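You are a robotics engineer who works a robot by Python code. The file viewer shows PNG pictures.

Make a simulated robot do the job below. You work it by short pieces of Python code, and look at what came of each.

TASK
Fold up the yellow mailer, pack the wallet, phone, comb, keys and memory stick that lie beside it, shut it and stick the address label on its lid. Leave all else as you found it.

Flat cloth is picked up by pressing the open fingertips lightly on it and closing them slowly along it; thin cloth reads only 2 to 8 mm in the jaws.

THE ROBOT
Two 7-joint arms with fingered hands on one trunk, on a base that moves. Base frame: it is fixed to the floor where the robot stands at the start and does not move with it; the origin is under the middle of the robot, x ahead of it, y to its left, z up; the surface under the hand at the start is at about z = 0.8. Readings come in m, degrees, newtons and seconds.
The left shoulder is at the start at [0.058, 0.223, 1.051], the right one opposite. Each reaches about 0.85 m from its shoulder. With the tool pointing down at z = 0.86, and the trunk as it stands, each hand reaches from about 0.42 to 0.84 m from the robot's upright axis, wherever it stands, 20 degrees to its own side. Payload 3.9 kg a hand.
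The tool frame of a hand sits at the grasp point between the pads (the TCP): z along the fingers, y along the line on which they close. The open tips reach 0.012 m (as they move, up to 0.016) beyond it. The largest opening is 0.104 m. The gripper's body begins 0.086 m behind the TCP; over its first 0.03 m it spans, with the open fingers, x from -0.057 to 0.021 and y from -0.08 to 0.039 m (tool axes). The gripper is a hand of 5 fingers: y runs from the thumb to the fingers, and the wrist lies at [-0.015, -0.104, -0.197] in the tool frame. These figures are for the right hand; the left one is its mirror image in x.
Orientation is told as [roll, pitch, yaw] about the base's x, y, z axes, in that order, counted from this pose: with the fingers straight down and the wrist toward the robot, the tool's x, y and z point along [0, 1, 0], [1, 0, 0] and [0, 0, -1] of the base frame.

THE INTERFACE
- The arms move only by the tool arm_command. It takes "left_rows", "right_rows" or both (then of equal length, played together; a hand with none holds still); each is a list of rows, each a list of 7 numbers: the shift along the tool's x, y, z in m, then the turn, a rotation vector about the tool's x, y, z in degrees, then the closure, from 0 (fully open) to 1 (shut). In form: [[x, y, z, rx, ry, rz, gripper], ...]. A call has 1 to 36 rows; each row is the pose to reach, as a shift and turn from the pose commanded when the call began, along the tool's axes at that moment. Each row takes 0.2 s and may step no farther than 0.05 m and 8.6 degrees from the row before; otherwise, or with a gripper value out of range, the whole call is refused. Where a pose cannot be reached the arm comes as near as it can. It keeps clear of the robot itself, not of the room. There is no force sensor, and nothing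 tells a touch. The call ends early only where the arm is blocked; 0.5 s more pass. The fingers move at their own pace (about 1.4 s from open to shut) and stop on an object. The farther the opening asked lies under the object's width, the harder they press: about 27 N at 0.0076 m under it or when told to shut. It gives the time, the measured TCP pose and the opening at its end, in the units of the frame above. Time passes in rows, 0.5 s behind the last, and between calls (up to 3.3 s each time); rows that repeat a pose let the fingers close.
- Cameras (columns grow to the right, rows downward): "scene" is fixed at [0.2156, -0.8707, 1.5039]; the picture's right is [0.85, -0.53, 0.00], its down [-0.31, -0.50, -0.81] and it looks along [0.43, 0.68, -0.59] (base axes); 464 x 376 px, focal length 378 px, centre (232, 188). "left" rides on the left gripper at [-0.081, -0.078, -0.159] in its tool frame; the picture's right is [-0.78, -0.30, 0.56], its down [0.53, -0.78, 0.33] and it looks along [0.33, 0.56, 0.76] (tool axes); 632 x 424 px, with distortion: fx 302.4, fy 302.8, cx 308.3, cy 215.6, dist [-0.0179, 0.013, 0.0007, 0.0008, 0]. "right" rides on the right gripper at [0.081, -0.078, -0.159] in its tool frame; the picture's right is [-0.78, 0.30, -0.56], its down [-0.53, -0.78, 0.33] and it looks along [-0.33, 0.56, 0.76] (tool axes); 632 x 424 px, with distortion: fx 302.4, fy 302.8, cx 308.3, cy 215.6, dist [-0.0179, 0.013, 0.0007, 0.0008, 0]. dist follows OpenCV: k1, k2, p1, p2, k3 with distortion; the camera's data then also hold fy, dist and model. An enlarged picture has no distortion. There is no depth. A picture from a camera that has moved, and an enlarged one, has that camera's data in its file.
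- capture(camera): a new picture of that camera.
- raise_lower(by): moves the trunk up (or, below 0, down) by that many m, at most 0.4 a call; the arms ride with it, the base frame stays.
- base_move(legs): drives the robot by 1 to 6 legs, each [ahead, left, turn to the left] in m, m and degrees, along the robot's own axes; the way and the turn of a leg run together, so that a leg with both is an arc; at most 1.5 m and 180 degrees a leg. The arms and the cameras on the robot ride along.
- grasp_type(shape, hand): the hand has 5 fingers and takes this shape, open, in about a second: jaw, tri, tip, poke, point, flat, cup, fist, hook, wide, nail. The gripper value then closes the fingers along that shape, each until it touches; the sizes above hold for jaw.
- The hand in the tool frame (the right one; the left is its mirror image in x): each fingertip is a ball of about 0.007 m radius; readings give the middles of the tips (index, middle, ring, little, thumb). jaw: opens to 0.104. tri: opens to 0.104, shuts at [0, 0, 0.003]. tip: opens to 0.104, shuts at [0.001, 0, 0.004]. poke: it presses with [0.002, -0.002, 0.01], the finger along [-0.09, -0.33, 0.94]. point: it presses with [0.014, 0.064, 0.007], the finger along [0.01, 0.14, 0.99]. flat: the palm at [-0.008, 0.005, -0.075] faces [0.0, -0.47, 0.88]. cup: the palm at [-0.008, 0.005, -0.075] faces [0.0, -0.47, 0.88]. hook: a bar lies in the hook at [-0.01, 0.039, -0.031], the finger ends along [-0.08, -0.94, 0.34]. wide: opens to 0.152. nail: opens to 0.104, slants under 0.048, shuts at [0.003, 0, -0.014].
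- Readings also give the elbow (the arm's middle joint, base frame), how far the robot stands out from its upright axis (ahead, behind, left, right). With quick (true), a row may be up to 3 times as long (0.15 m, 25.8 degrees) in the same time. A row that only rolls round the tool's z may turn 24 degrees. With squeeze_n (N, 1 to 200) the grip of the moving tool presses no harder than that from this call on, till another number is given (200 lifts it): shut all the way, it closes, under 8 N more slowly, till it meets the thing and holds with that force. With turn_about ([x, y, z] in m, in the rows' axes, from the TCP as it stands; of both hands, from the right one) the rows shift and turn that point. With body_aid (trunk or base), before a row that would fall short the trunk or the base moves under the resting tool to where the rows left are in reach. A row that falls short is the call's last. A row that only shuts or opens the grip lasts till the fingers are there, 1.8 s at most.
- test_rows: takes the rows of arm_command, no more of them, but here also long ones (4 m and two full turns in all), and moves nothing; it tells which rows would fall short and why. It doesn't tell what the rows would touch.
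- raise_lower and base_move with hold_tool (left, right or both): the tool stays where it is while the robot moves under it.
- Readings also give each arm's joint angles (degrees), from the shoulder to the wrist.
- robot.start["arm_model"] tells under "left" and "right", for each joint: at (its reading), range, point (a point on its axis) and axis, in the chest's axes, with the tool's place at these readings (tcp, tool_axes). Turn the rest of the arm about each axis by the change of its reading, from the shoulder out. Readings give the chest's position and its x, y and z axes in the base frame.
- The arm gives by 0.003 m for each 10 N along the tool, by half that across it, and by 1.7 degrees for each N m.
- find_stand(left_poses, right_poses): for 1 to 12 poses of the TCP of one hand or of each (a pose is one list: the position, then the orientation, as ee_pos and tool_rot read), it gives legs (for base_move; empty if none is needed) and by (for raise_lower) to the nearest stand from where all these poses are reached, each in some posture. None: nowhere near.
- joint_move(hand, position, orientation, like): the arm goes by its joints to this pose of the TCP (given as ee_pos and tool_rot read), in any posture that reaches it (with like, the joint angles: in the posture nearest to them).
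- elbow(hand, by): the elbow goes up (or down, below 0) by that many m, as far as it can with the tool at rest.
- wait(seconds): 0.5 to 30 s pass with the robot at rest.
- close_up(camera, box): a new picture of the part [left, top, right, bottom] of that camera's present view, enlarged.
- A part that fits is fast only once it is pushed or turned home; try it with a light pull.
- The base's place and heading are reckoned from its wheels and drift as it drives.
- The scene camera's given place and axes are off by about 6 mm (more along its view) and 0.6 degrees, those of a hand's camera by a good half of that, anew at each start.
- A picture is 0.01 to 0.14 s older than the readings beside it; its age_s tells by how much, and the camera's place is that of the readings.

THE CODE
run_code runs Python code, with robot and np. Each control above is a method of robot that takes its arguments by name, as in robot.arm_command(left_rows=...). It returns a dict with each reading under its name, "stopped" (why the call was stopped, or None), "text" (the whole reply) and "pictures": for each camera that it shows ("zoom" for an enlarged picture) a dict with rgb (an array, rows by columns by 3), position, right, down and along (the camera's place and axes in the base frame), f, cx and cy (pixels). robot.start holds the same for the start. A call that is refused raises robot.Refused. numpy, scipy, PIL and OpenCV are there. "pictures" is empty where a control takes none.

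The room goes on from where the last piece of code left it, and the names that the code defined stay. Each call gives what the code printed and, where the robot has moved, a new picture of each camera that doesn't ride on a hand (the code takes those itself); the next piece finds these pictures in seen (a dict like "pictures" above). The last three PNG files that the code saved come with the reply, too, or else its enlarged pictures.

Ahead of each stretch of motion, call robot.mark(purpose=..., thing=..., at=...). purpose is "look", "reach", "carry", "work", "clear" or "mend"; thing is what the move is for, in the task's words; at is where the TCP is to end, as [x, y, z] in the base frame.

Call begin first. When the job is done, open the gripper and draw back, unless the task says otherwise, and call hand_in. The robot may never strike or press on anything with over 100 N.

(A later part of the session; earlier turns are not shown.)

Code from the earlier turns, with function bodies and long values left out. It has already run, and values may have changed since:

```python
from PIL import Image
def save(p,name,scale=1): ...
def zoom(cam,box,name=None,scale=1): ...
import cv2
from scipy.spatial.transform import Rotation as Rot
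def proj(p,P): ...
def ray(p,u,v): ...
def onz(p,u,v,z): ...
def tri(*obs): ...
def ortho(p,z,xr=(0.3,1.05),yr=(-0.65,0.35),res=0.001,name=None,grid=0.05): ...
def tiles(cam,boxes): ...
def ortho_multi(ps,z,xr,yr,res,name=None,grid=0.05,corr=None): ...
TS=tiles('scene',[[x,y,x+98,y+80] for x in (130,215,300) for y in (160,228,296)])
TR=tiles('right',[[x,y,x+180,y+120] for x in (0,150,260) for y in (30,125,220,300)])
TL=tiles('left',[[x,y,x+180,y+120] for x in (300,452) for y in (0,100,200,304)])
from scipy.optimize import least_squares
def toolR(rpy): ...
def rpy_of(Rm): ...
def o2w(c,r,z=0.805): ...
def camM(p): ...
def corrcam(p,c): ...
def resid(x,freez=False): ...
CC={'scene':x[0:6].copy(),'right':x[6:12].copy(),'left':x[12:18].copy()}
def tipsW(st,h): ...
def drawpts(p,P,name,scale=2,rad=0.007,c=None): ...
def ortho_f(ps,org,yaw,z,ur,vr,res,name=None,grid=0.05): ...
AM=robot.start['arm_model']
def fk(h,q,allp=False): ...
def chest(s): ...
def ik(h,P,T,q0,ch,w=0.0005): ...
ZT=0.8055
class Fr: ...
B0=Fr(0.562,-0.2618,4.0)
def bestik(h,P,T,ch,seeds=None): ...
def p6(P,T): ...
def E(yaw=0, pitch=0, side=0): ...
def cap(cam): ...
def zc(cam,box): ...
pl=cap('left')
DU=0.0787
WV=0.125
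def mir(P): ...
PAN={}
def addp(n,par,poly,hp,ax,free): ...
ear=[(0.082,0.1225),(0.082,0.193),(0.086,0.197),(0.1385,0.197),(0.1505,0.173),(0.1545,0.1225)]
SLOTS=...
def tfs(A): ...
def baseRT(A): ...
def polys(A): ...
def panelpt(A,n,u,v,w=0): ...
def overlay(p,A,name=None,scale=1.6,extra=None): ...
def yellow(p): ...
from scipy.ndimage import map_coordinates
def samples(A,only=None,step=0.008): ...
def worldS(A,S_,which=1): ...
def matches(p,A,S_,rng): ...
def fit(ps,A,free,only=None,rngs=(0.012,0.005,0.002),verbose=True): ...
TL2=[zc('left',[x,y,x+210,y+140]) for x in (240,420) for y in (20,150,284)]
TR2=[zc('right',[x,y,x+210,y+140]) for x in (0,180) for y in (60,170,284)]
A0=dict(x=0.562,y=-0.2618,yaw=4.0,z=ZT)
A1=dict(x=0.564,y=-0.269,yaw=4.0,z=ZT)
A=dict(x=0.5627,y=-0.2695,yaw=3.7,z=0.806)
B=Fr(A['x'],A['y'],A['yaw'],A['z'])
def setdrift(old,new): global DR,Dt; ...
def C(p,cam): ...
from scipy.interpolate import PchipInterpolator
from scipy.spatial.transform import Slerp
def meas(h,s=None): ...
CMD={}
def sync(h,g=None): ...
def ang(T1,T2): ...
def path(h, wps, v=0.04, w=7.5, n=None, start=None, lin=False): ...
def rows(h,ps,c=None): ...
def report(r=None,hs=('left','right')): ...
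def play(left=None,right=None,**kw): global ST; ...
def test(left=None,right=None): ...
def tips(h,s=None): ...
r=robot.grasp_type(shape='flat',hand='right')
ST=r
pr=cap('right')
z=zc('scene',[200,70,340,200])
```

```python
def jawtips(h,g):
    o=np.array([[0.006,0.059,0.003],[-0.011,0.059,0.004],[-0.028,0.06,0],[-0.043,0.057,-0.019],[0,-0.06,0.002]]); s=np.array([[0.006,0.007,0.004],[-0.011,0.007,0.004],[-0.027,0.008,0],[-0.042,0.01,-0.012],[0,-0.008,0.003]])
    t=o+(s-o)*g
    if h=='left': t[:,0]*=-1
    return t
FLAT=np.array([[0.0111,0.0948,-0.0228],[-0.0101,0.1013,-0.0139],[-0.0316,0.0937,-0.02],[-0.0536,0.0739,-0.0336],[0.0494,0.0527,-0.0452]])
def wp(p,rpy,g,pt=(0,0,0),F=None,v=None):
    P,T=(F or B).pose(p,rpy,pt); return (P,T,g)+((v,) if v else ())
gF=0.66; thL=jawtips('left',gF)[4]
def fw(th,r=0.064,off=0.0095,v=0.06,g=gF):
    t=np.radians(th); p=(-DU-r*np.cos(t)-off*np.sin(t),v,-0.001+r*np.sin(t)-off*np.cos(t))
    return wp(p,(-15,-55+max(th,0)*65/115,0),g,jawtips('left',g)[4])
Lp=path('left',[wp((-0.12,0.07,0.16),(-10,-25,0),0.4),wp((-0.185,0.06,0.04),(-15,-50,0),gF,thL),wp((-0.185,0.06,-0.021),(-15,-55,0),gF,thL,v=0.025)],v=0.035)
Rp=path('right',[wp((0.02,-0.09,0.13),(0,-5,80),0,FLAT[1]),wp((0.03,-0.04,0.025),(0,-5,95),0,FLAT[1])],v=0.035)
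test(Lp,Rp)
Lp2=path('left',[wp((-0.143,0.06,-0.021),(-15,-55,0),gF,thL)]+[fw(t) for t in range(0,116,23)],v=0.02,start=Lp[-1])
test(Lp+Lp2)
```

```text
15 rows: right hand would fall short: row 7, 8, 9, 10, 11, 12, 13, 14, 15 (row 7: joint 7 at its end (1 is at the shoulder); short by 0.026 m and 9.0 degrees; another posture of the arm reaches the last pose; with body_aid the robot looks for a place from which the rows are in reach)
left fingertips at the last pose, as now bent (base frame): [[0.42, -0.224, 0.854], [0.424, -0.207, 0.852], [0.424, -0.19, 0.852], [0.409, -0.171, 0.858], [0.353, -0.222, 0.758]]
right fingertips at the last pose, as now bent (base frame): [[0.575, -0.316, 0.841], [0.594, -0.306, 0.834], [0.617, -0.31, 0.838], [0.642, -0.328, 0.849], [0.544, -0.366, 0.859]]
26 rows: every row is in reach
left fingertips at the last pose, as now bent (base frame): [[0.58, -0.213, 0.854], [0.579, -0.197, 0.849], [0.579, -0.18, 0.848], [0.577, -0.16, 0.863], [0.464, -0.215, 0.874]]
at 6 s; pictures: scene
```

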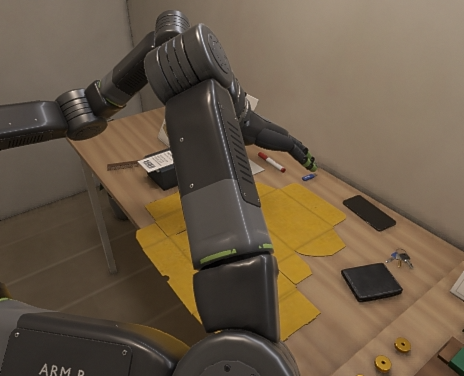

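```python
def track(h,ps,q0,ch=None,every=1,show=True):
    ch=ch or chest(ST); q=np.array(q0,float); rg=np.array(AM[h]['range']); out=[]
    for i,p in enumerate(ps):
        q,ep,er=ik(h,p[0],p[1],q,ch); out.append(q)
        if show and (i%every==0 or i==len(ps)-1):
            J=fk(h,q,True)[2]; print(i,np.round(q),'err %.3f %.1f'%(ep,er),'margin %.0f'%np.min(np.minimum(q-rg[:,0],rg[:,1]-q)),'elbow',np.round(B.b(ch[0]+ch[1]@J[3]),2),'wrist',np.round(B.b(ch[0]+ch[1]@J[5]),2))
    return out
B2=Fr(*B.w((-0.085,0,0))[:2],B.yaw,B.o[2])
def bw(th,F,r=0.10,v=-0.075,off=0.009,inc=13,k=1.0,yaw=90):
    Rw=Rot.from_euler('y',-th,degrees=True).as_matrix(); p=np.array([DU,v,-0.001])+Rw@np.array([r,0,-off])
    T=F.R@Rot.from_euler('y',-th*k,degrees=True).as_matrix()@toolR((0,inc-28,yaw)); return (F.w(p)-T@FLAT[0],T,0)
seq=[wp((0.03,-0.04,0.007),(0,-5,95),0,FLAT[1]),wp((0.12,-0.2,0.05),(0,-10,85),0,FLAT[0],B2),wp((0.179,-0.22,0.01),(0,-15,85),0,FLAT[0],B2)]+[bw(t,B2) for t in (10,30,50,70,90,115)]
for q0 in ([45,16,-28,82,55,-80,-43],[45,16,-28,82,-125,80,137]):
    print('branch'); track('right',seq,q0)
```

```text
branch
0 [ 52.  13. -24.  44.  69. -88. -89.] err 0.000 0.0 margin 27 elbow [-0.25 -0.29  0.19] wrist [ 0.05 -0.26  0.17]
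1 [ 56.  25. -17.  32.  75. -93. -98.] err 0.000 0.0 margin 22 elbow [-0.25 -0.36  0.22] wrist [ 0.04 -0.43  0.19]
2 [  65.   20.  -13.    7.   71.  -75. -116.] err 0.012 14.4 margin 5 elbow [-0.22 -0.33  0.26] wrist [ 0.04 -0.43  0.15]
3 [  65.    9.  -18.    7.   75.  -70. -119.] err 0.006 7.0 margin 5 elbow [-0.21 -0.26  0.25] wrist [ 0.07 -0.3   0.13]
4 [  51.   14.  -15.   40.   78.  -72. -118.] err 0.000 0.0 margin 37 elbow [-0.25 -0.3   0.19] wrist [ 0.05 -0.31  0.16]
5 [  37.   17.  -10.   66.   79.  -64. -123.] err 0.000 0.0 margin 40 elbow [-0.31 -0.32  0.14] wrist [-0.01 -0.31  0.16]
6 [  25.   17.   -4.   81.   83.  -58. -139.] err 0.000 0.0 margin 33 elbow [-0.36 -0.31  0.1 ] wrist [-0.06 -0.31  0.15]
7 [  15.   12.    4.   89.   92.  -56. -164.] err 0.000 0.0 margin 8 elbow [-0.41 -0.29  0.08] wrist [-0.11 -0.31  0.13]
8 [   5.    7.    9.  102.   90.  -58. -172.] err 0.006 16.2 margin 0 elbow [-0.47 -0.27  0.06] wrist [-0.17 -0.31  0.13]
branch
0 [  52.   13.  -24.   44. -111.   88.   91.] err 0.000 0.0 margin 27 elbow [-0.25 -0.29  0.19] wrist [ 0.05 -0.26  0.17]
1 [  56.   25.  -17.   32. -105.   93.   82.] err 0.000 0.0 margin 22 elbow [-0.25 -0.36  0.22] wrist [ 0.04 -0.43  0.19]
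2 [  65.   21.  -18.    7. -104.   75.   65.] err 0.012 14.4 margin 5 elbow [-0.22 -0.33  0.26] wrist [ 0.04 -0.43  0.15]
3 [  65.    9.  -20.    7. -102.   70.   61.] err 0.006 7.0 margin 5 elbow [-0.21 -0.26  0.25] wrist [ 0.07 -0.3   0.13]
4 [  51.   15.  -18.   40. -100.   71.   63.] err 0.000 0.0 margin 38 elbow [-0.25 -0.3   0.19] wrist [ 0.05 -0.31  0.16]
5 [ 37.  19. -13.  66. -99.  63.  57.] err 0.000 0.0 margin 42 elbow [-0.31 -0.32  0.14] wrist [-0.01 -0.31  0.17]
6 [ 25.  18.  -6.  81. -95.  56.  41.] err 0.000 0.0 margin 41 elbow [-0.36 -0.32  0.1 ] wrist [-0.06 -0.31  0.15]
7 [ 15.  14.   2.  89. -86.  55.  16.] err 0.000 0.0 margin 37 elbow [-0.41 -0.3   0.08] wrist [-0.11 -0.31  0.13]
8 [  7.   5.  12.  89. -73.  65. -21.] err 0.000 0.0 margin 28 elbow [-0.45 -0.25  0.06] wrist [-0.16 -0.31  0.07]
at 6 s; pictures: none, as the robot has not moved
```

```python
c0=chest(ST); ch2=(c0[0]+B.R@[0.04,-0.0,0],c0[1])
B2=Fr(*B.w((-0.08,0,0))[:2],B.yaw,B.o[2])
seq=[wp((0.03,-0.07,0.007),(0,-5,95),0,FLAT[1]),wp((0.12,-0.2,0.05),(0,-10,85),0,FLAT[0],B2),wp((0.172,-0.22,0.01),(0,-15,85),0,FLAT[0],B2)]+[bw(t,B2,r=0.093) for t in (8,30,70,115)]
track('right',seq,[45,16,-28,82,-125,80,137],ch2)
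def fw(th,r=0.064,off=0.0095,v=0.03,g=gF,roll=-20):
    t=np.radians(th); p=(-DU-r*np.cos(t)-off*np.sin(t),v,-0.001+r*np.sin(t)-off*np.cos(t))
    return wp(p,(roll,-55+max(th,0)*65/115,0),g,jawtips('left',g)[4])
seqL=[wp((-0.12,0.05,0.16),(-10,-15,0),0.4),wp((-0.185,0.03,0.04),(-20,-50,0),gF,thL),wp((-0.185,0.03,-0.021),(-20,-55,0),gF,thL)]+[fw(t) for t in (0,30,60,90,115)]+[wp((-0.079,0.03,0.12),(-20,0,0),1,F=B2),wp((-0.054,0.03,0.012),(-10,0,0),0,F=B2)]
track('left',seqL,ST['left_joint angles'],ch2);
```

```text
0 [  43.   20.  -23.   60. -108.   91.   96.] err 0.000 0.0 margin 24 elbow [-0.25 -0.33  0.16] wrist [ 0.05 -0.29  0.17]
1 [  45.   30.  -15.   51. -101.   94.   91.] err 0.000 0.0 margin 21 elbow [-0.25 -0.38  0.19] wrist [ 0.05 -0.43  0.19]
2 [  64.   22.  -19.    7. -102.   83.   64.] err 0.005 6.6 margin 5 elbow [-0.19 -0.34  0.25] wrist [ 0.07 -0.45  0.14]
3 [  62.   10.  -20.   11. -102.   79.   65.] err 0.000 0.0 margin 9 elbow [-0.18 -0.27  0.24] wrist [ 0.1  -0.31  0.12]
4 [  40.   18.  -15.   58. -102.   72.   71.] err 0.000 0.0 margin 41 elbow [-0.26 -0.32  0.15] wrist [ 0.05 -0.31  0.15]
5 [ 18.  17.  -2.  90. -97.  57.  43.] err 0.000 0.0 margin 40 elbow [-0.36 -0.32  0.09] wrist [-0.06 -0.31  0.15]
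6 [  3.   1.  16.  94. -75.  69. -21.] err 0.000 0.0 margin 24 elbow [-0.44 -0.23  0.06] wrist [-0.15 -0.31  0.06]
0 [  39.   25.  -57.  142.    4. -106.   68.] err 0.000 0.0 margin 2 elbow [-0.28  0.35  0.15] wrist [-0.27  0.1   0.32]
1 [ 27.  39. -98. 127. -69. -79. 107.] err 0.000 0.0 margin 17 elbow [-0.36  0.41  0.14] wrist [-0.38  0.11  0.1 ]
2 [  25.   35. -101.  111.  -80.  -80.  119.] err 0.000 0.0 margin 33 elbow [-0.37  0.4   0.12] wrist [-0.38  0.11  0.02]
3 [ 29.  35. -98. 111. -75. -76. 119.] err 0.000 0.0 margin 33 elbow [-0.35  0.4   0.13] wrist [-0.34  0.11  0.03]
4 [ 36.  39. -95. 125. -46. -74. 107.] err 0.000 0.0 margin 19 elbow [-0.32  0.41  0.16] wrist [-0.31  0.11  0.12]
5 [ 47.  39. -87. 130. -12. -74. 100.] err 0.000 0.0 margin 14 elbow [-0.28  0.41  0.2 ] wrist [-0.26  0.11  0.19]
6 [ 57.  37. -80. 122.  21. -71.  92.] err 0.000 0.0 margin 22 elbow [-0.25  0.41  0.23] wrist [-0.18  0.11  0.24]
7 [ 61.  34. -76. 108.  43. -69.  82.] err 0.000 0.0 margin 36 elbow [-0.22  0.39  0.24] wrist [-0.11  0.11  0.25]
8 [ 58.  37. -78. 141.  26. -90.  99.] err 0.000 0.0 margin 3 elbow [-0.24  0.41  0.23] wrist [-0.26  0.11  0.3 ]
9 [ 53.  32. -89. 125.  14. -85.  95.] err 0.000 0.0 margin 19 elbow [-0.25  0.38  0.2 ] wrist [-0.24  0.08  0.2 ]
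at 6 s; pictures: none, as the robot has not moved
```

```python
def mark(purpose,thing,P): robot.mark(purpose=purpose,thing=thing,at=[round(float(v),4) for v in P])
def jmove(h,w,like=None):
    global ST
    kw=dict(hand=h,position=[float(v) for v in w[0]],orientation=[float(v) for v in rpy_of(w[1])])
    if like is not None: kw['like']=[float(v) for v in like]
    r=robot.joint_move(**kw); ST=r; CMD[h]=(w[0],w[1],CMD[h][2]); print('t',r['t'],r['stopped']); report(r); return r
w=wp((0.03,-0.075,0.06),(0,-5,95),0,FLAT[1])
mark('reach','yellow mailer',w[0])
ST=robot.base_move(legs=[[0.04,0,0]]); print(ST['stopped'],ST['robot x, y, heading']); sync('left'); sync('right')
print(ST['right_fingertips'])
r=jmove('right',w,[43,20,-23,60,-108,91,96])
pl=cap('left'); pr=cap('right'); overlay(pl,A,'a.png',extra=tips('right')); overlay(pr,A,'b.png',extra=tips('right'));
```

```text
None [0.0766, -0.3005, 4.1]
[[0.0112, 0.0965, -0.0242], [-0.0103, 0.1055, -0.0205], [-0.0319, 0.0975, -0.0247], [-0.0536, 0.0739, -0.0336], [0.0414, 0.056, -0.047]]
t 13.2 None
left box [0.1185 0.0837 0.3164] rpy [-0.1  0.1  0.5] err mm [-1.4  1.4 -0.7] deg 0.1 gap 0.1037 q [  80.   10.  -42.   78.   34. -103.   38.]
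right box [ 0.0287 -0.1739  0.0373] rpy [-0.1 -4.9 94.8] err mm [ 0.1  1.3 -0. ] deg 0.3 gap 0.0962 q [  47.   25.  -28.   67. -101.   93.  104.]
at 13 s; pictures: scene, a.png, b.png
```

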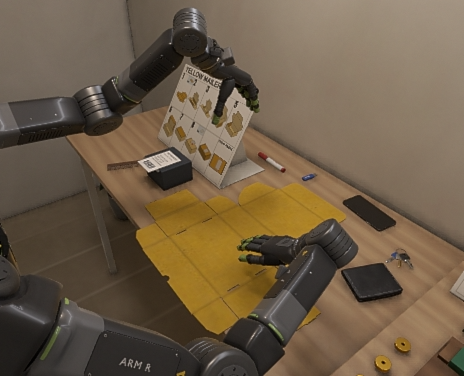

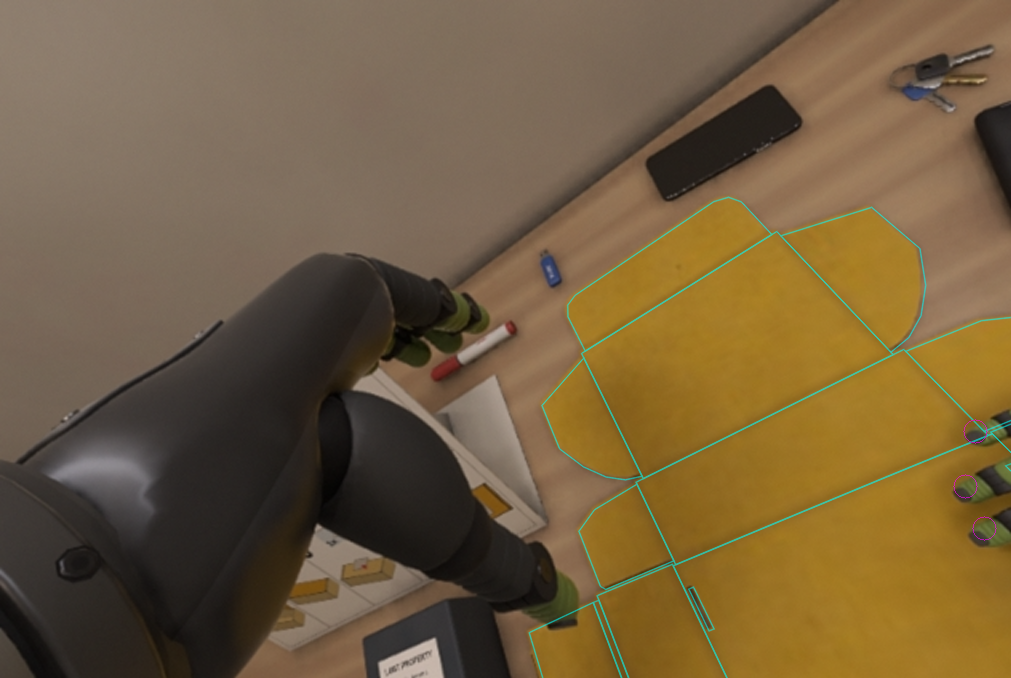

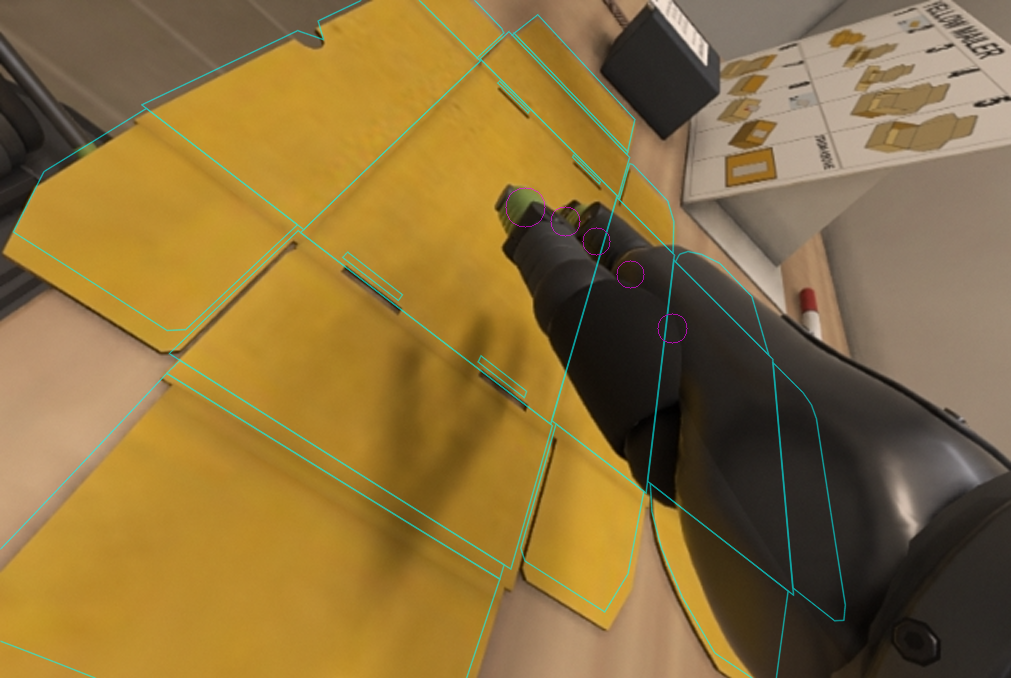

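```python
FLAT=np.array(ST['right_fingertips'])
TL3=[zc('left',[x,y,x+210,y+140]) for x in (240,420) for y in (100,200,284)]
TR3=[zc('right',[x,y,x+270,y+180]) for x in (0,200) for y in (0,122,244)]
TS3=[zc('scene',[x,y,x+98,y+80]) for x in (130,215,290) for y in (165,250)]
CC0={k:v.copy() for k,v in CC.items()}
DS=[('right',0,[corrcam(p,CC0['right']) for p in TR]),('left',0,[corrcam(p,CC0['left']) for p in TL]),('scene',0,[corrcam(p,CC0['scene']) for p in TS]),('left',1,TL2),('right',1,TR2),('left',2,TL3),('right',2,TR3)]
EP=[np.array([0.5618,-0.2617,4.08]),np.array([0.5627,-0.2695,3.7]),np.array([0.5627,-0.2695,3.7])]
Aa=fit(TR3,A,['x','y','z','yaw'],rngs=(0.015,0.008,0.004,0.002)); Ab=fit(TL3,A,['x','y','z','yaw'])
S_=samples(A); Xf=np.array([s[1] for s in S_])
DM=[]
for cam,e,ps in DS:
    Ai=Aa if (cam,e)==('right',2) else Ab if (cam,e)==('left',2) else fit(ps,dict(x=EP[e][0],y=EP[e][1],yaw=EP[e][2],z=0.8065),['x','y','z','yaw'],verbose=False)
    for p in ps:
        mm=matches(p,Ai,S_,0.002)
        if mm: DM.append((cam,e,p,[np.array([m[k] for m in mm]) for k in range(4)]))
ci={'scene':0,'right':1,'left':2}
def res2(x):
    dc=x[:18].reshape(3,6)*[1e-3,1e-3,1e-3,1/573,1/573,1/573]; z=0.806+x[18]*1e-3; s=1+x[19]*1e-3; ep=np.array(EP)+x[20:29].reshape(3,3)*[1e-3,1e-3,0.1]; ex=x[29:].reshape(-1,6)
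    r=[]; keyz=[(c,e) for c,e,_ in DS]
    for cam,e,p,m in DM:
        X=(Xf[m[0]]*s)@Rot.from_euler('z',ep[e,2],degrees=True).as_matrix().T+[ep[e,0],ep[e,1],z]
        q=corrcam(p,dc[ci[cam]]+ex[keyz.index((cam,e))]*[1e-3,1e-3,1e-3,1/573,1/573,1/573])
        d=((proj(q,X)-m[1])*m[2]).sum(1)/m[3]*1000/0.6; r.append(d/np.sqrt(1+(d/1.5)**2)*1.0)
    tot=np.array([CC0[k] for k in('scene','right','left')])+dc
    r.append((tot/np.array([[.004,.004,.008]+[np.radians(.45)]*3]+[[.0025,.0025,.004]+[np.radians(.3)]*3]*2)).ravel())
    r.append((ex/[0.5,0.5,0.5,1.0,1.0,1.0]).ravel()); r.append((x[26:29]-x[23:26])/[1.5,1.5,1.5])
    return np.concatenate(r)
sol=least_squares(res2,np.zeros(29+6*len(DS))); x=sol.x; cov=np.linalg.inv(sol.jac.T@sol.jac)
print(sol.cost,len(sol.fun)); print('dc',x[:18].reshape(3,6)); print('z',x[18],np.sqrt(cov[18,18]),'scale',x[19],np.sqrt(cov[19,19])); print(np.array(EP)+x[20:29].reshape(3,3)*[1e-3,1e-3,0.1]); print(x[29:].reshape(-1,6))
```

```text
{'x': 0.5666, 'y': -0.2767, 'z': 0.8059, 'yaw': 3.8587} n 278 med mm 0.18
{'x': 0.5643, 'y': -0.2685, 'z': 0.8068, 'yaw': 3.6892} n 188 med mm 0.26
233.10285449832472 1899
dc [[ 3.1501 -0.0562  1.2858 -0.7384  0.4546  0.1494]
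 [ 1.4411 -2.1645  4.1906 -0.9305  0.2752  0.41  ]
 [-0.2418 -1.7333  4.284   0.9652  3.5567 -2.1284]]
z -1.2348408436398182 2.16227946633204 scale -0.4292916381572207 2.168364771297324
[[ 0.5656 -0.2638  4.0371]
 [ 0.5662 -0.2713  3.6732]
 [ 0.5678 -0.272   3.7448]]
[[ 0.0835 -0.1515 -0.2309 -0.123   0.6233 -0.6626]
 [ 0.0751  0.0159 -0.0935  0.9801  0.4013 -0.2987]
 [ 0.0676 -0.0364  0.0081  0.2356  0.1479  0.0568]
 [-0.0432 -0.0184  0.3968 -0.758  -0.3557  0.3259]
 [ 0.062   0.2586  0.1727 -0.3494 -1.0383  0.4034]
 [-0.0904 -0.0884 -0.2585 -0.0545  0.2909 -0.2351]
 [-0.1226 -0.1158  0.1669  0.3601  0.478   0.2388]]
at 13 s; pictures: 101_zoom.png, 102_zoom.png, 103_zoom.png
```

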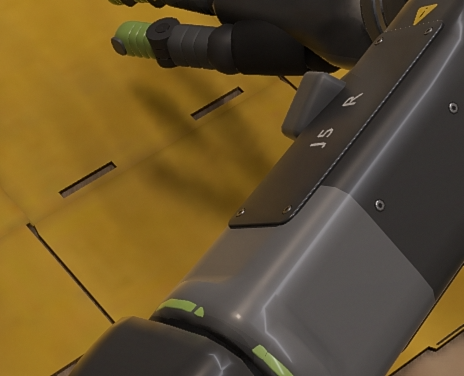

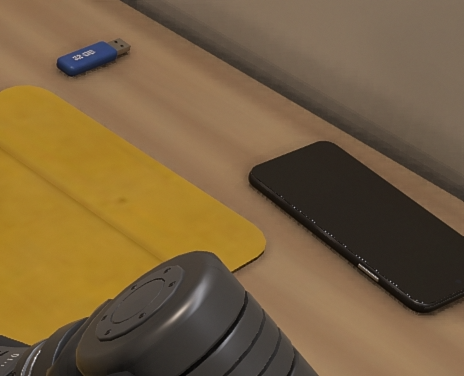

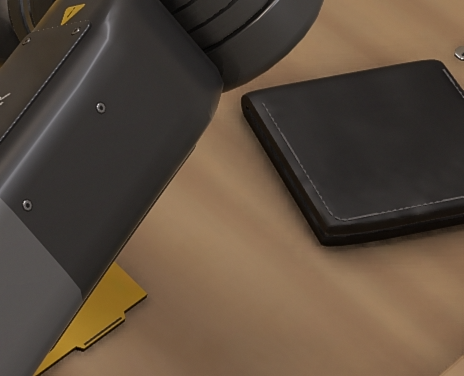

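```python
dc=x[:18].reshape(3,6)*[1e-3,1e-3,1e-3,1/573,1/573,1/573]
for k in ci: CC[k]=CC0[k]+dc[ci[k]]
EPn=np.array(EP)+x[20:29].reshape(3,3)*[1e-3,1e-3,0.1]; setdrift(EPn[0],EPn[2]); E0=EPn[0].copy()
A=dict(x=EPn[2][0],y=EPn[2][1],yaw=EPn[2][2],z=0.8048); B=Fr(A['x'],A['y'],A['yaw'],A['z']); TB=Fr(A['x'],A['y'],A['yaw'],A['z'])
Lp=path('left',[wp((-0.10,0.06,0.17),(-12,-15,0),0.4),wp((-0.19,0.03,0.04),(-20,-50,0),gF,thL),wp((-0.19,0.03,-0.021),(-20,-55,0),gF,thL,v=0.025)],v=0.035)
Rp=path('right',[wp((0.03,-0.075,0.012),(0,-5,95),0,FLAT[1]),wp((0.03,-0.075,0.006),(0,-5,95),0,FLAT[1],v=0.003)],v=0.015)
test(Lp,Rp)
```

```text
15 rows: every row is in reach
left fingertips at the last pose, as now bent (base frame): [[0.422, -0.256, 0.854], [0.427, -0.24, 0.851], [0.428, -0.222, 0.851], [0.415, -0.203, 0.855], [0.356, -0.254, 0.757]]
right fingertips at the last pose, as now bent (base frame): [[0.583, -0.358, 0.813], [0.603, -0.344, 0.81], [0.625, -0.35, 0.814], [0.651, -0.37, 0.822], [0.561, -0.403, 0.833]]
at 13 s; pictures: scene
```

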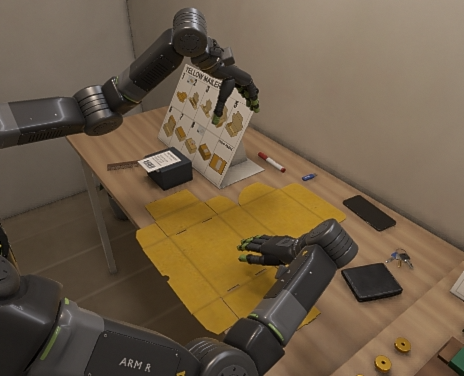

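```python
mark('reach','mailer front wall',Lp[-1][0])
r=play(Lp,Rp)
print(B.b(tips('right')),r['right_fingertips']); print(B.b(tips('left')),r['left_fingertips'])
pl=cap('left'); pr=cap('right'); overlay(pl,A,'a.png',extra=np.r_[tips('right'),tips('left')]); overlay(pr,A,'b.png',extra=np.r_[tips('right'),tips('left')])
z=zc('scene',[90,200,290,360]); overlay(z,A,'c.png',2,extra=np.r_[tips('right'),tips('left')]);
```

```text
["left joints allow a turn about the tool's z of: [280.0, -80.0]", "right joints allow a turn about the tool's z of: [80.0, -40.0]"]
t 17.5
left box [-0.1747  0.0329  0.0006] rpy [-19.7 -55.2  -0.3] err mm [ 2.6  2.  -0.9] deg 0.3 gap 0.0359 q [ 13.  36. -87. 110. -86. -69. 118.]
right box [ 0.0285 -0.1786 -0.0244] rpy [-0.1 -4.9 94.8] err mm [-0.2  0.2 -0.8] deg 0.3 gap 0.0962 q [  46.   23.  -29.   56. -102.   88.   94.]
[[ 0.0095 -0.0858  0.0079]
 [ 0.0302 -0.0748  0.0051]
 [ 0.0524 -0.0813  0.0086]
 [ 0.0779 -0.1012  0.0176]
 [-0.0162 -0.1297  0.0274]] [[0.0112, 0.0965, -0.0242], [-0.0103, 0.1055, -0.0205], [-0.0319, 0.0975, -0.0247], [-0.0557, 0.0764, -0.0355], [0.0404, 0.0567, -0.0472]]
[[-0.1596  0.026   0.0198]
 [-0.1544  0.0412  0.0174]
 [-0.1524  0.0585  0.016 ]
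 [-0.1555  0.0782  0.0209]
 [-0.1868  0.0318 -0.0223]] [[-0.0059, 0.0244, 0.0036], [0.0103, 0.0253, 0.0038], [0.0274, 0.0253, 0.0001], [0.0441, 0.0275, -0.0116], [-0.0001, -0.0257, 0.0033]]
at 18 s; pictures: scene, a.png, b.png, c.png
```

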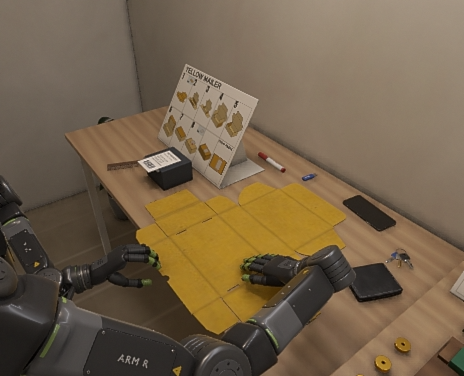

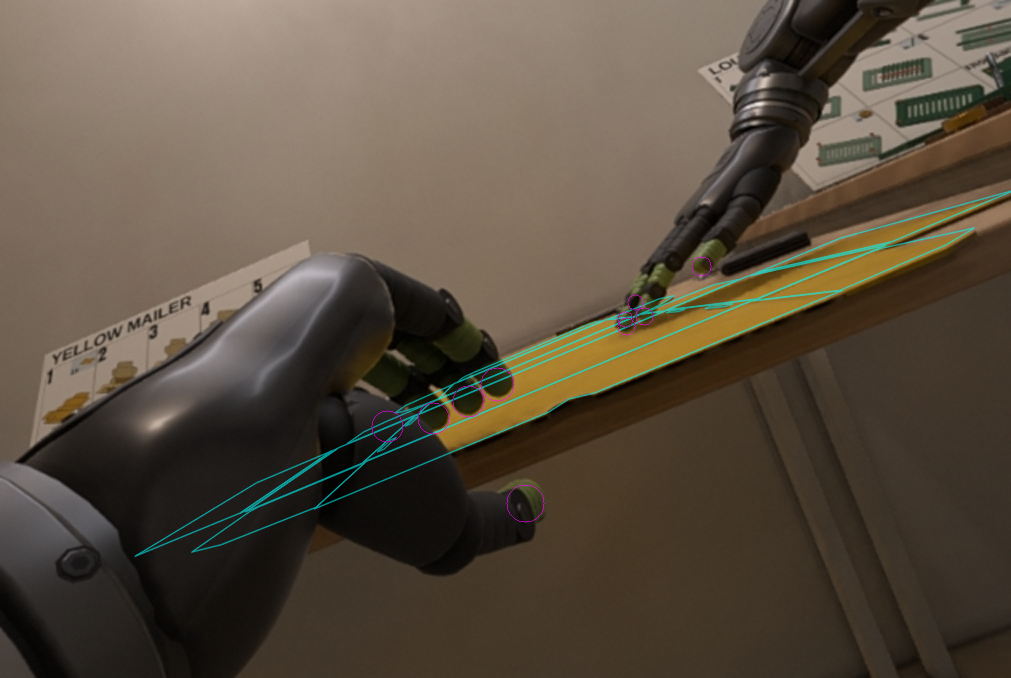

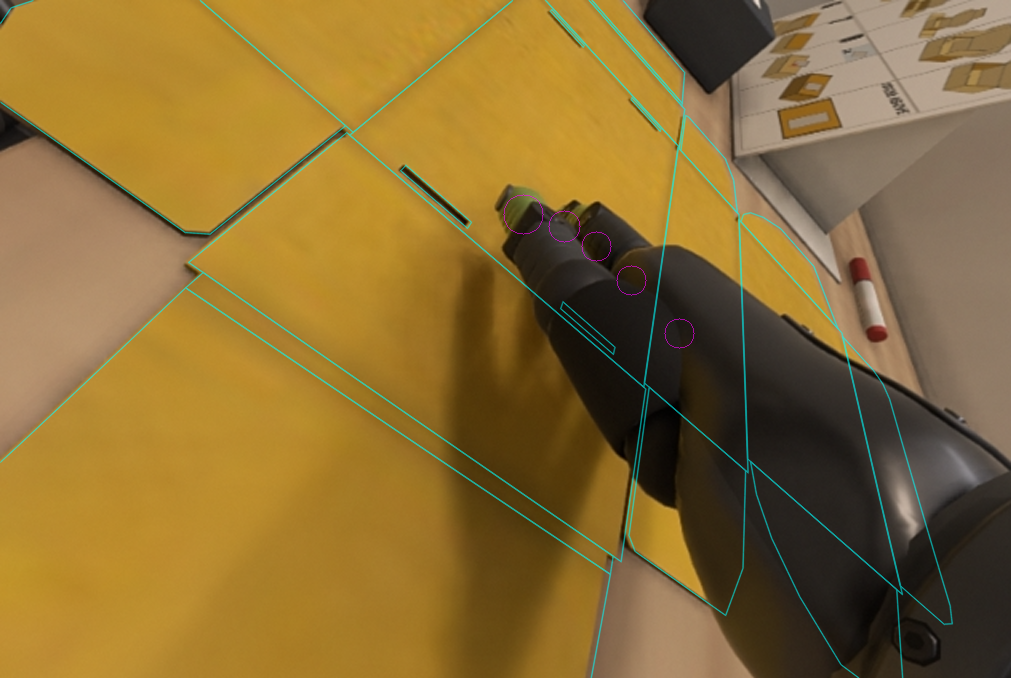

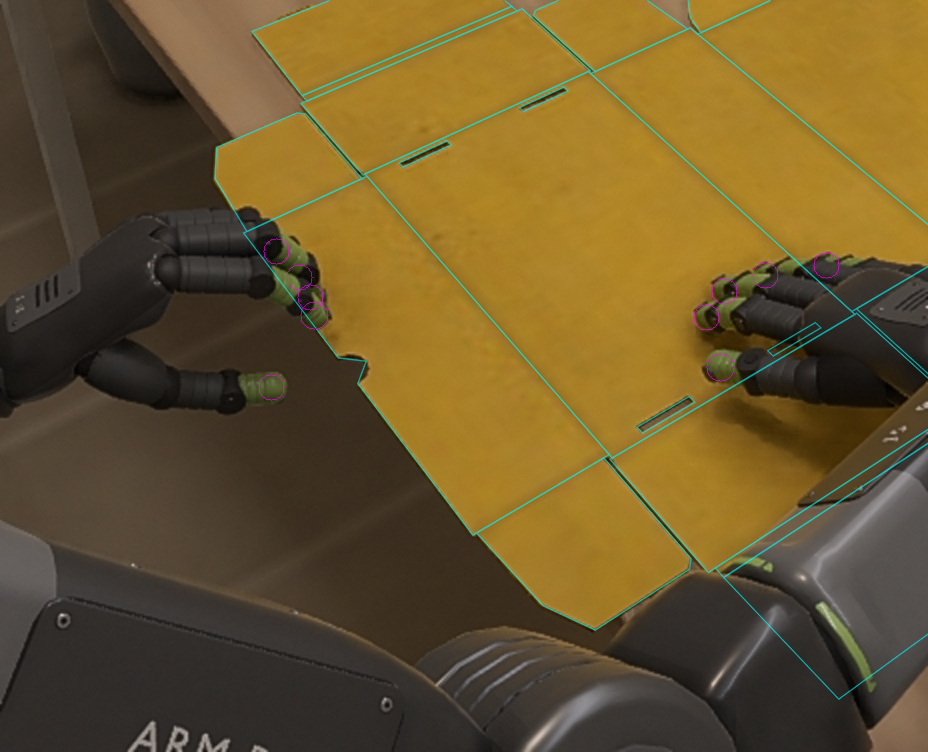

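```python
z=zc('left',[365,140,470,215]); overlay(z,A,'a.png',1.6,extra=tips('right')); save(z,'b.png',1.6)
```

```text
at 18 s; pictures: a.png, b.png
```

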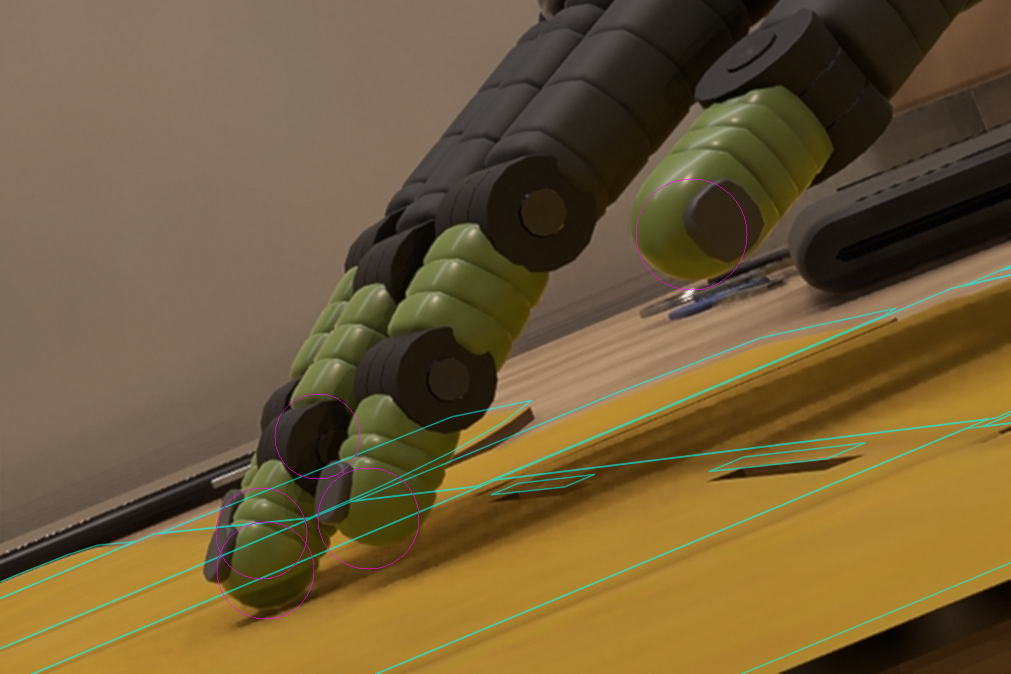

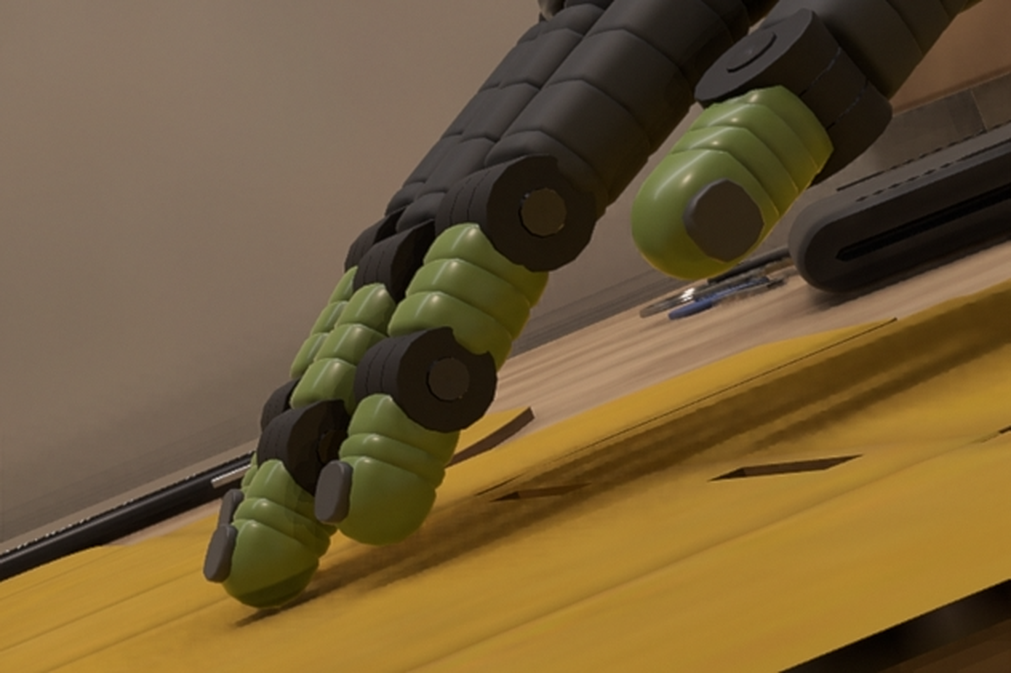

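```python
Rp=path('right',[wp((0.03,-0.075,0.000),(0,-5,95),0,FLAT[1])],v=0.002)
Lp=path('left',[wp((-0.145,0.03,-0.02),(-20,-55,0),gF,thL)],v=0.015)
r=play(Lp,Rp)
print(B.b(tips('right')),np.array(r['right_fingertips'])-FLAT); print(B.b(tips('left')))
z=zc('left',[290,140,470,340]); overlay(z,A,'a.png',1.6,extra=np.r_[tips('right'),tips('left')]);
```

```text
["left joints allow a turn about the tool's z of: [290.0, -120.0]", "right joints allow a turn about the tool's z of: [80.0, -40.0]"]
t 19.6
left box [-0.1324  0.0331  0.0028] rpy [-19.7 -55.2  -0.3] err mm [-0.1  2.2  0.3] deg 0.3 gap 0.0359 q [ 17.  35. -83. 108. -82. -65. 119.]
right box [ 0.0279 -0.1777 -0.0273] rpy [-0.2 -5.6 94.7] err mm [-0.8  1.1  2.3] deg 0.7 gap 0.0962 q [  45.   23.  -29.   55. -102.   87.   93.]
[[ 0.009  -0.0852  0.0062]
 [ 0.0302 -0.073   0.0036]
 [ 0.0519 -0.0808  0.0069]
 [ 0.0774 -0.1016  0.0172]
 [-0.0167 -0.1293  0.0251]] [[ 0.      0.      0.    ]
 [-0.0006  0.0012  0.    ]
 [ 0.      0.      0.    ]
 [-0.0015  0.002  -0.003 ]
 [ 0.      0.      0.    ]]
[[-0.1173  0.0263  0.022 ]
 [-0.1121  0.0414  0.0196]
 [-0.1101  0.0588  0.0182]
 [-0.1132  0.0784  0.0231]
 [-0.1445  0.032  -0.0201]]
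at 20 s; pictures: scene, a.png
```

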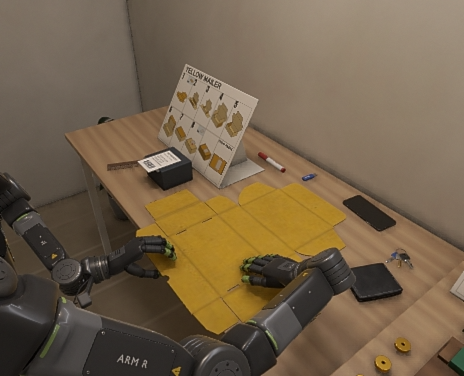

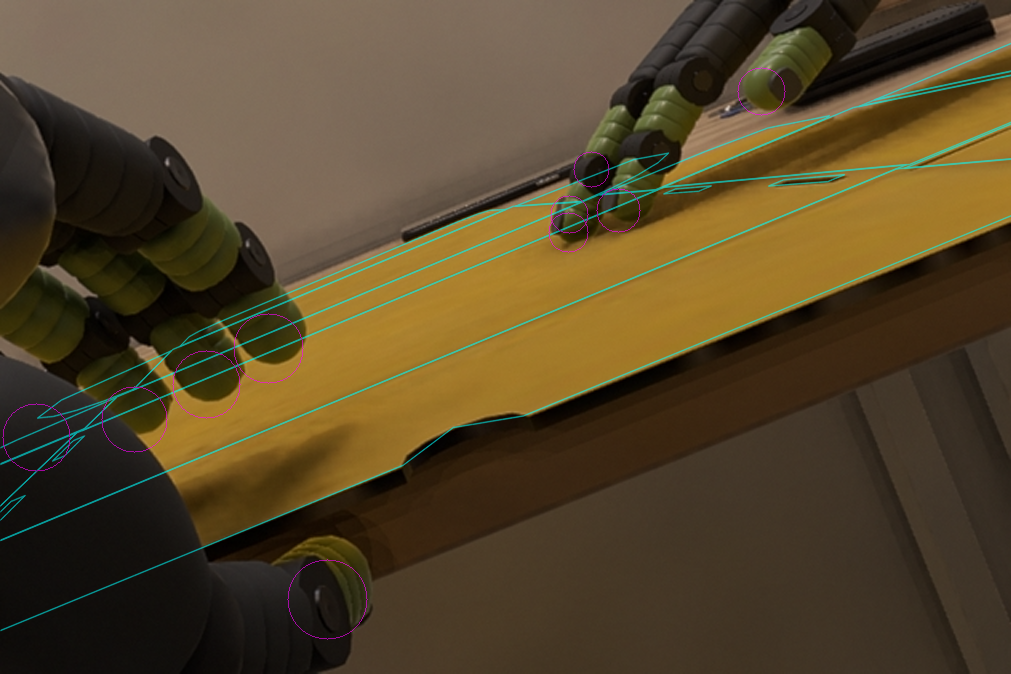

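```python
Lp=path('left',[fw(t) for t in range(0,121,15)],v=0.012,w=5)
Lp+=path('left',[fw(t) for t in (105,90,80)],v=0.015,w=5,start=Lp[-1])
test(Lp)
mark('work','mailer front wall',Lp[-1][0])
r=play(Lp)
print(B.b(tips('left')))
A['F']=85
pl=cap('left'); pr=cap('right'); overlay(pl,A,'a.png',extra=np.r_[tips('right'),tips('left')]); overlay(pr,A,'b.png',extra=np.r_[tips('right'),tips('left')])
z=zc('scene',[110,170,310,330]); overlay(z,A,'c.png',2,extra=np.r_[tips('right'),tips('left')]);
```

```text
20 rows: every row is in reach
left fingertips at the last pose, as now bent (base frame): [[0.516, -0.25, 0.875], [0.516, -0.234, 0.87], [0.515, -0.218, 0.868], [0.515, -0.199, 0.874], [0.465, -0.247, 0.866]]
["left joints allow a turn about the tool's z of: [70.0, -50.0]"]
t 24.1
left box [-0.0747  0.0312  0.0667] rpy [-19.9  -9.9  -0. ] err mm [-0.4  0.2 -0.5] deg 0.2 gap 0.0352 q [ 41.  35. -68. 125.   9. -74.  83.]
right box [ 0.0294 -0.1775 -0.026 ] rpy [-0.1 -6.1 94.3] err mm [0.7 1.3 3.6] deg 1.3 gap 0.0002 q [  45.   23.  -29.   55. -102.   87.   93.]
[[-0.0504  0.0244  0.0695]
 [-0.0485  0.0395  0.0641]
 [-0.0481  0.0569  0.0618]
 [-0.0469  0.0766  0.0674]
 [-0.0982  0.0292  0.0595]]
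at 24 s; pictures: scene, a.png, b.png, c.png
```

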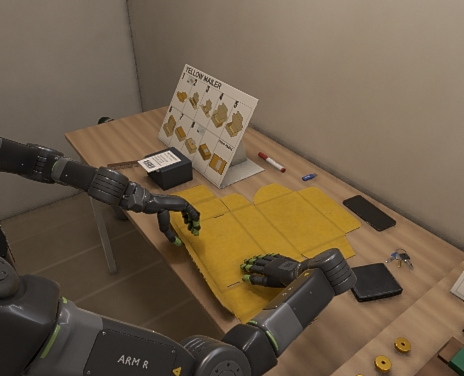

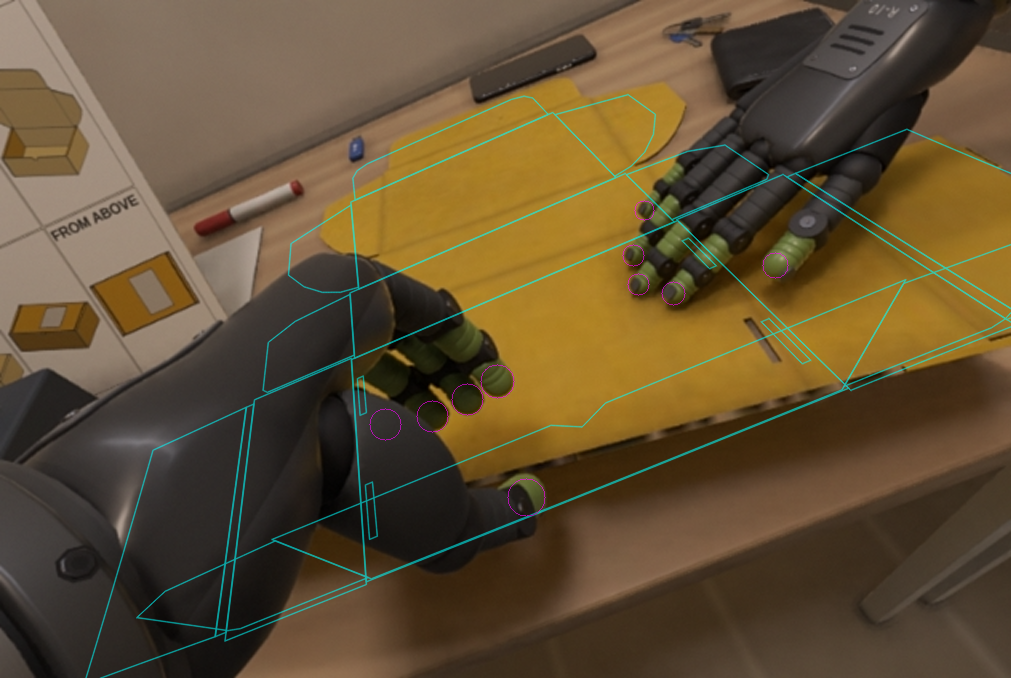

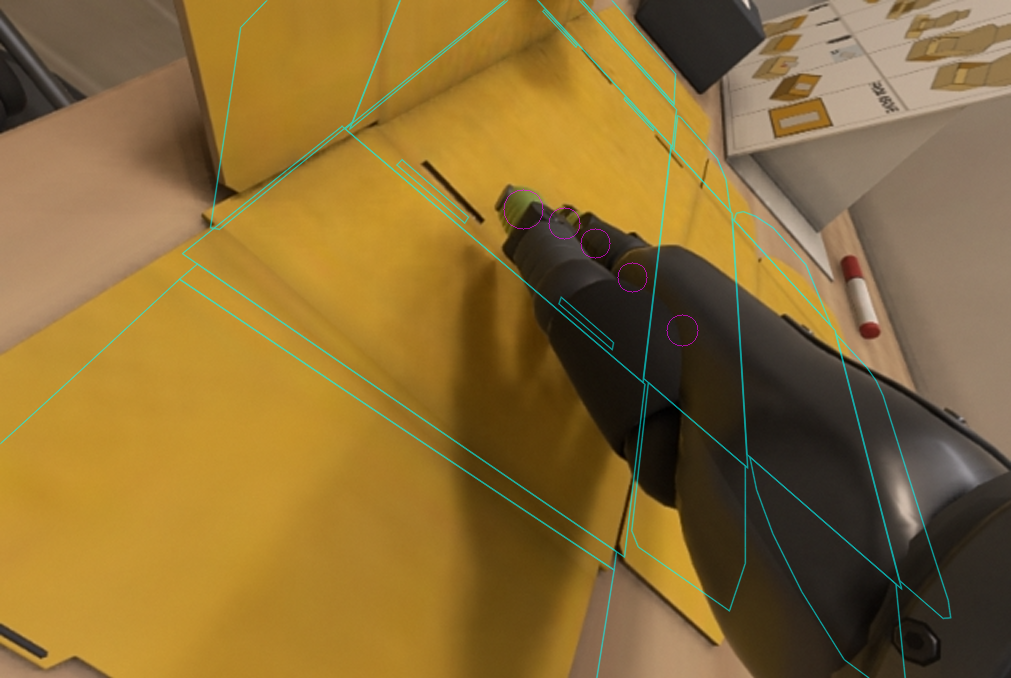

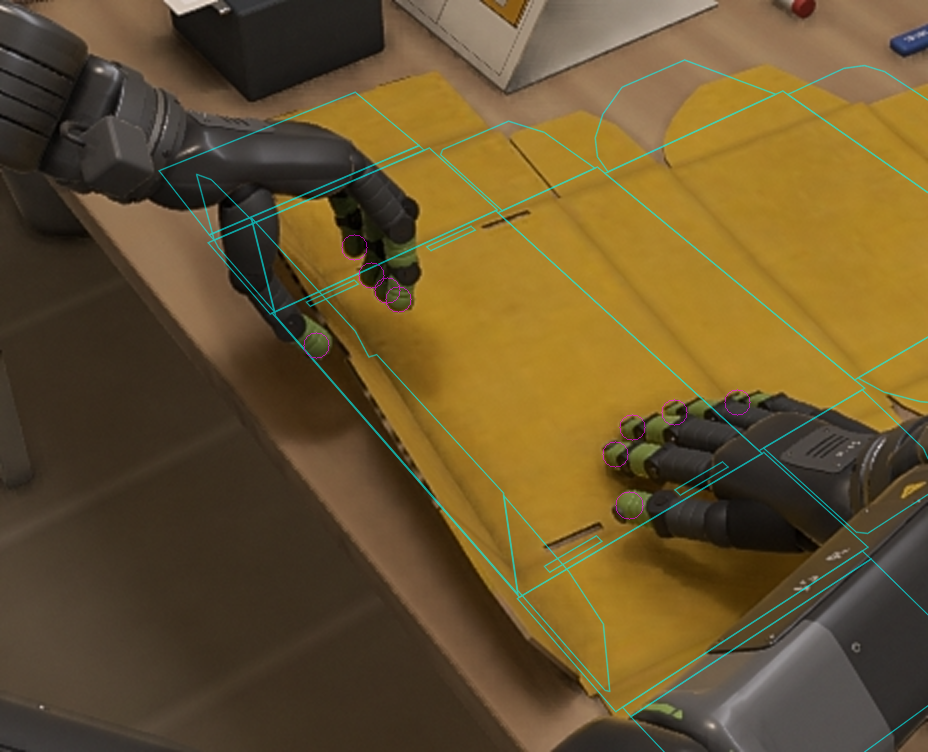

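```python
def fitpts(obs,A,free,show=True):
    # obs: (picture,scale,(px,py),panel,u,v)
    x0=np.array([A.get(f,0) for f in free],float); sc=np.array([0.001 if f in 'xyz' else 0.5 for f in free])
    def f(x):
        A2=dict(A,**dict(zip(free,x0+x*sc))); r=[]
        for p,s,uv,n,u,v in obs:
            X=panelpt(A2,n,u,v); d=(X-p['position'])@p['along']; r+=list((proj(p,X)-((np.array(uv)+0.5)/s-0.5))*d/p['f']*1000)
        return np.r_[r,x*0.002]
    s=least_squares(f,np.zeros(len(free))); A2=dict(A,**dict(zip(free,x0+s.x*sc)))
    if show: print({k:round(float(A2[k]),4) for k in free},'res mm',np.round(s.fun[:-len(free)],1))
    return A2
obs=[(z,2,(545,547),'base',-0.058,-0.119),(z,2,(602,524),'base',-0.0255,-0.119),(z,2,(483,226),'base',0.0255,0.119),(z,2,(529,212),'base',0.058,0.119),(z,2,(439,72),'IL',0.073,0.286),(z,2,(765,65),'DL',0.279,0.183),
(z,2,(529,636),'F',-0.1565,-0.1225),(z,2,(346,361),'F',-0.1565,0.0105)]
A=fitpts(obs,A,['x','y','yaw','F'])
TSx=[zc('scene',[x,y,x+110,y+90]) for x in (140,240) for y in (170,250)]
A=fit(TSx+[pl],A,['x','y','yaw'],only=['base','T','DL','DR','BL','BR','SL','SR','IL','IR'],rngs=(0.005,0.002))
overlay(pl,A,'a.png',extra=np.r_[tips('right'),tips('left')]); overlay(pr,A,'b.png',extra=np.r_[tips('right'),tips('left')])
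z2=zc('scene',[160,215,270,335]);overlay(z2,A,'c.png',2,extra=np.r_[tips('right'),tips('left')]);
print(ST['right_fingertips'],ST['right_shape'])
```

```text
{'x': 0.5937, 'y': -0.2849, 'yaw': -0.7423, 'F': 50.8062} res mm [ 19.1   9.3  18.2   7.3   4.8   9.3   4.6   6.9  -6.3   7.2  -3.2   0.1 -31.2 -39.7  -6.    6.1]
{'x': 0.5887, 'y': -0.2698, 'yaw': -3.9785} n 234 med mm 0.31
[[0.0119, 0.0961, -0.0244], [-0.0102, 0.1064, -0.0197], [-0.0319, 0.0975, -0.0247], [-0.0556, 0.0758, -0.0371], [0.0404, 0.0567, -0.0472]] flat
at 24 s; pictures: a.png, b.png, c.png
```

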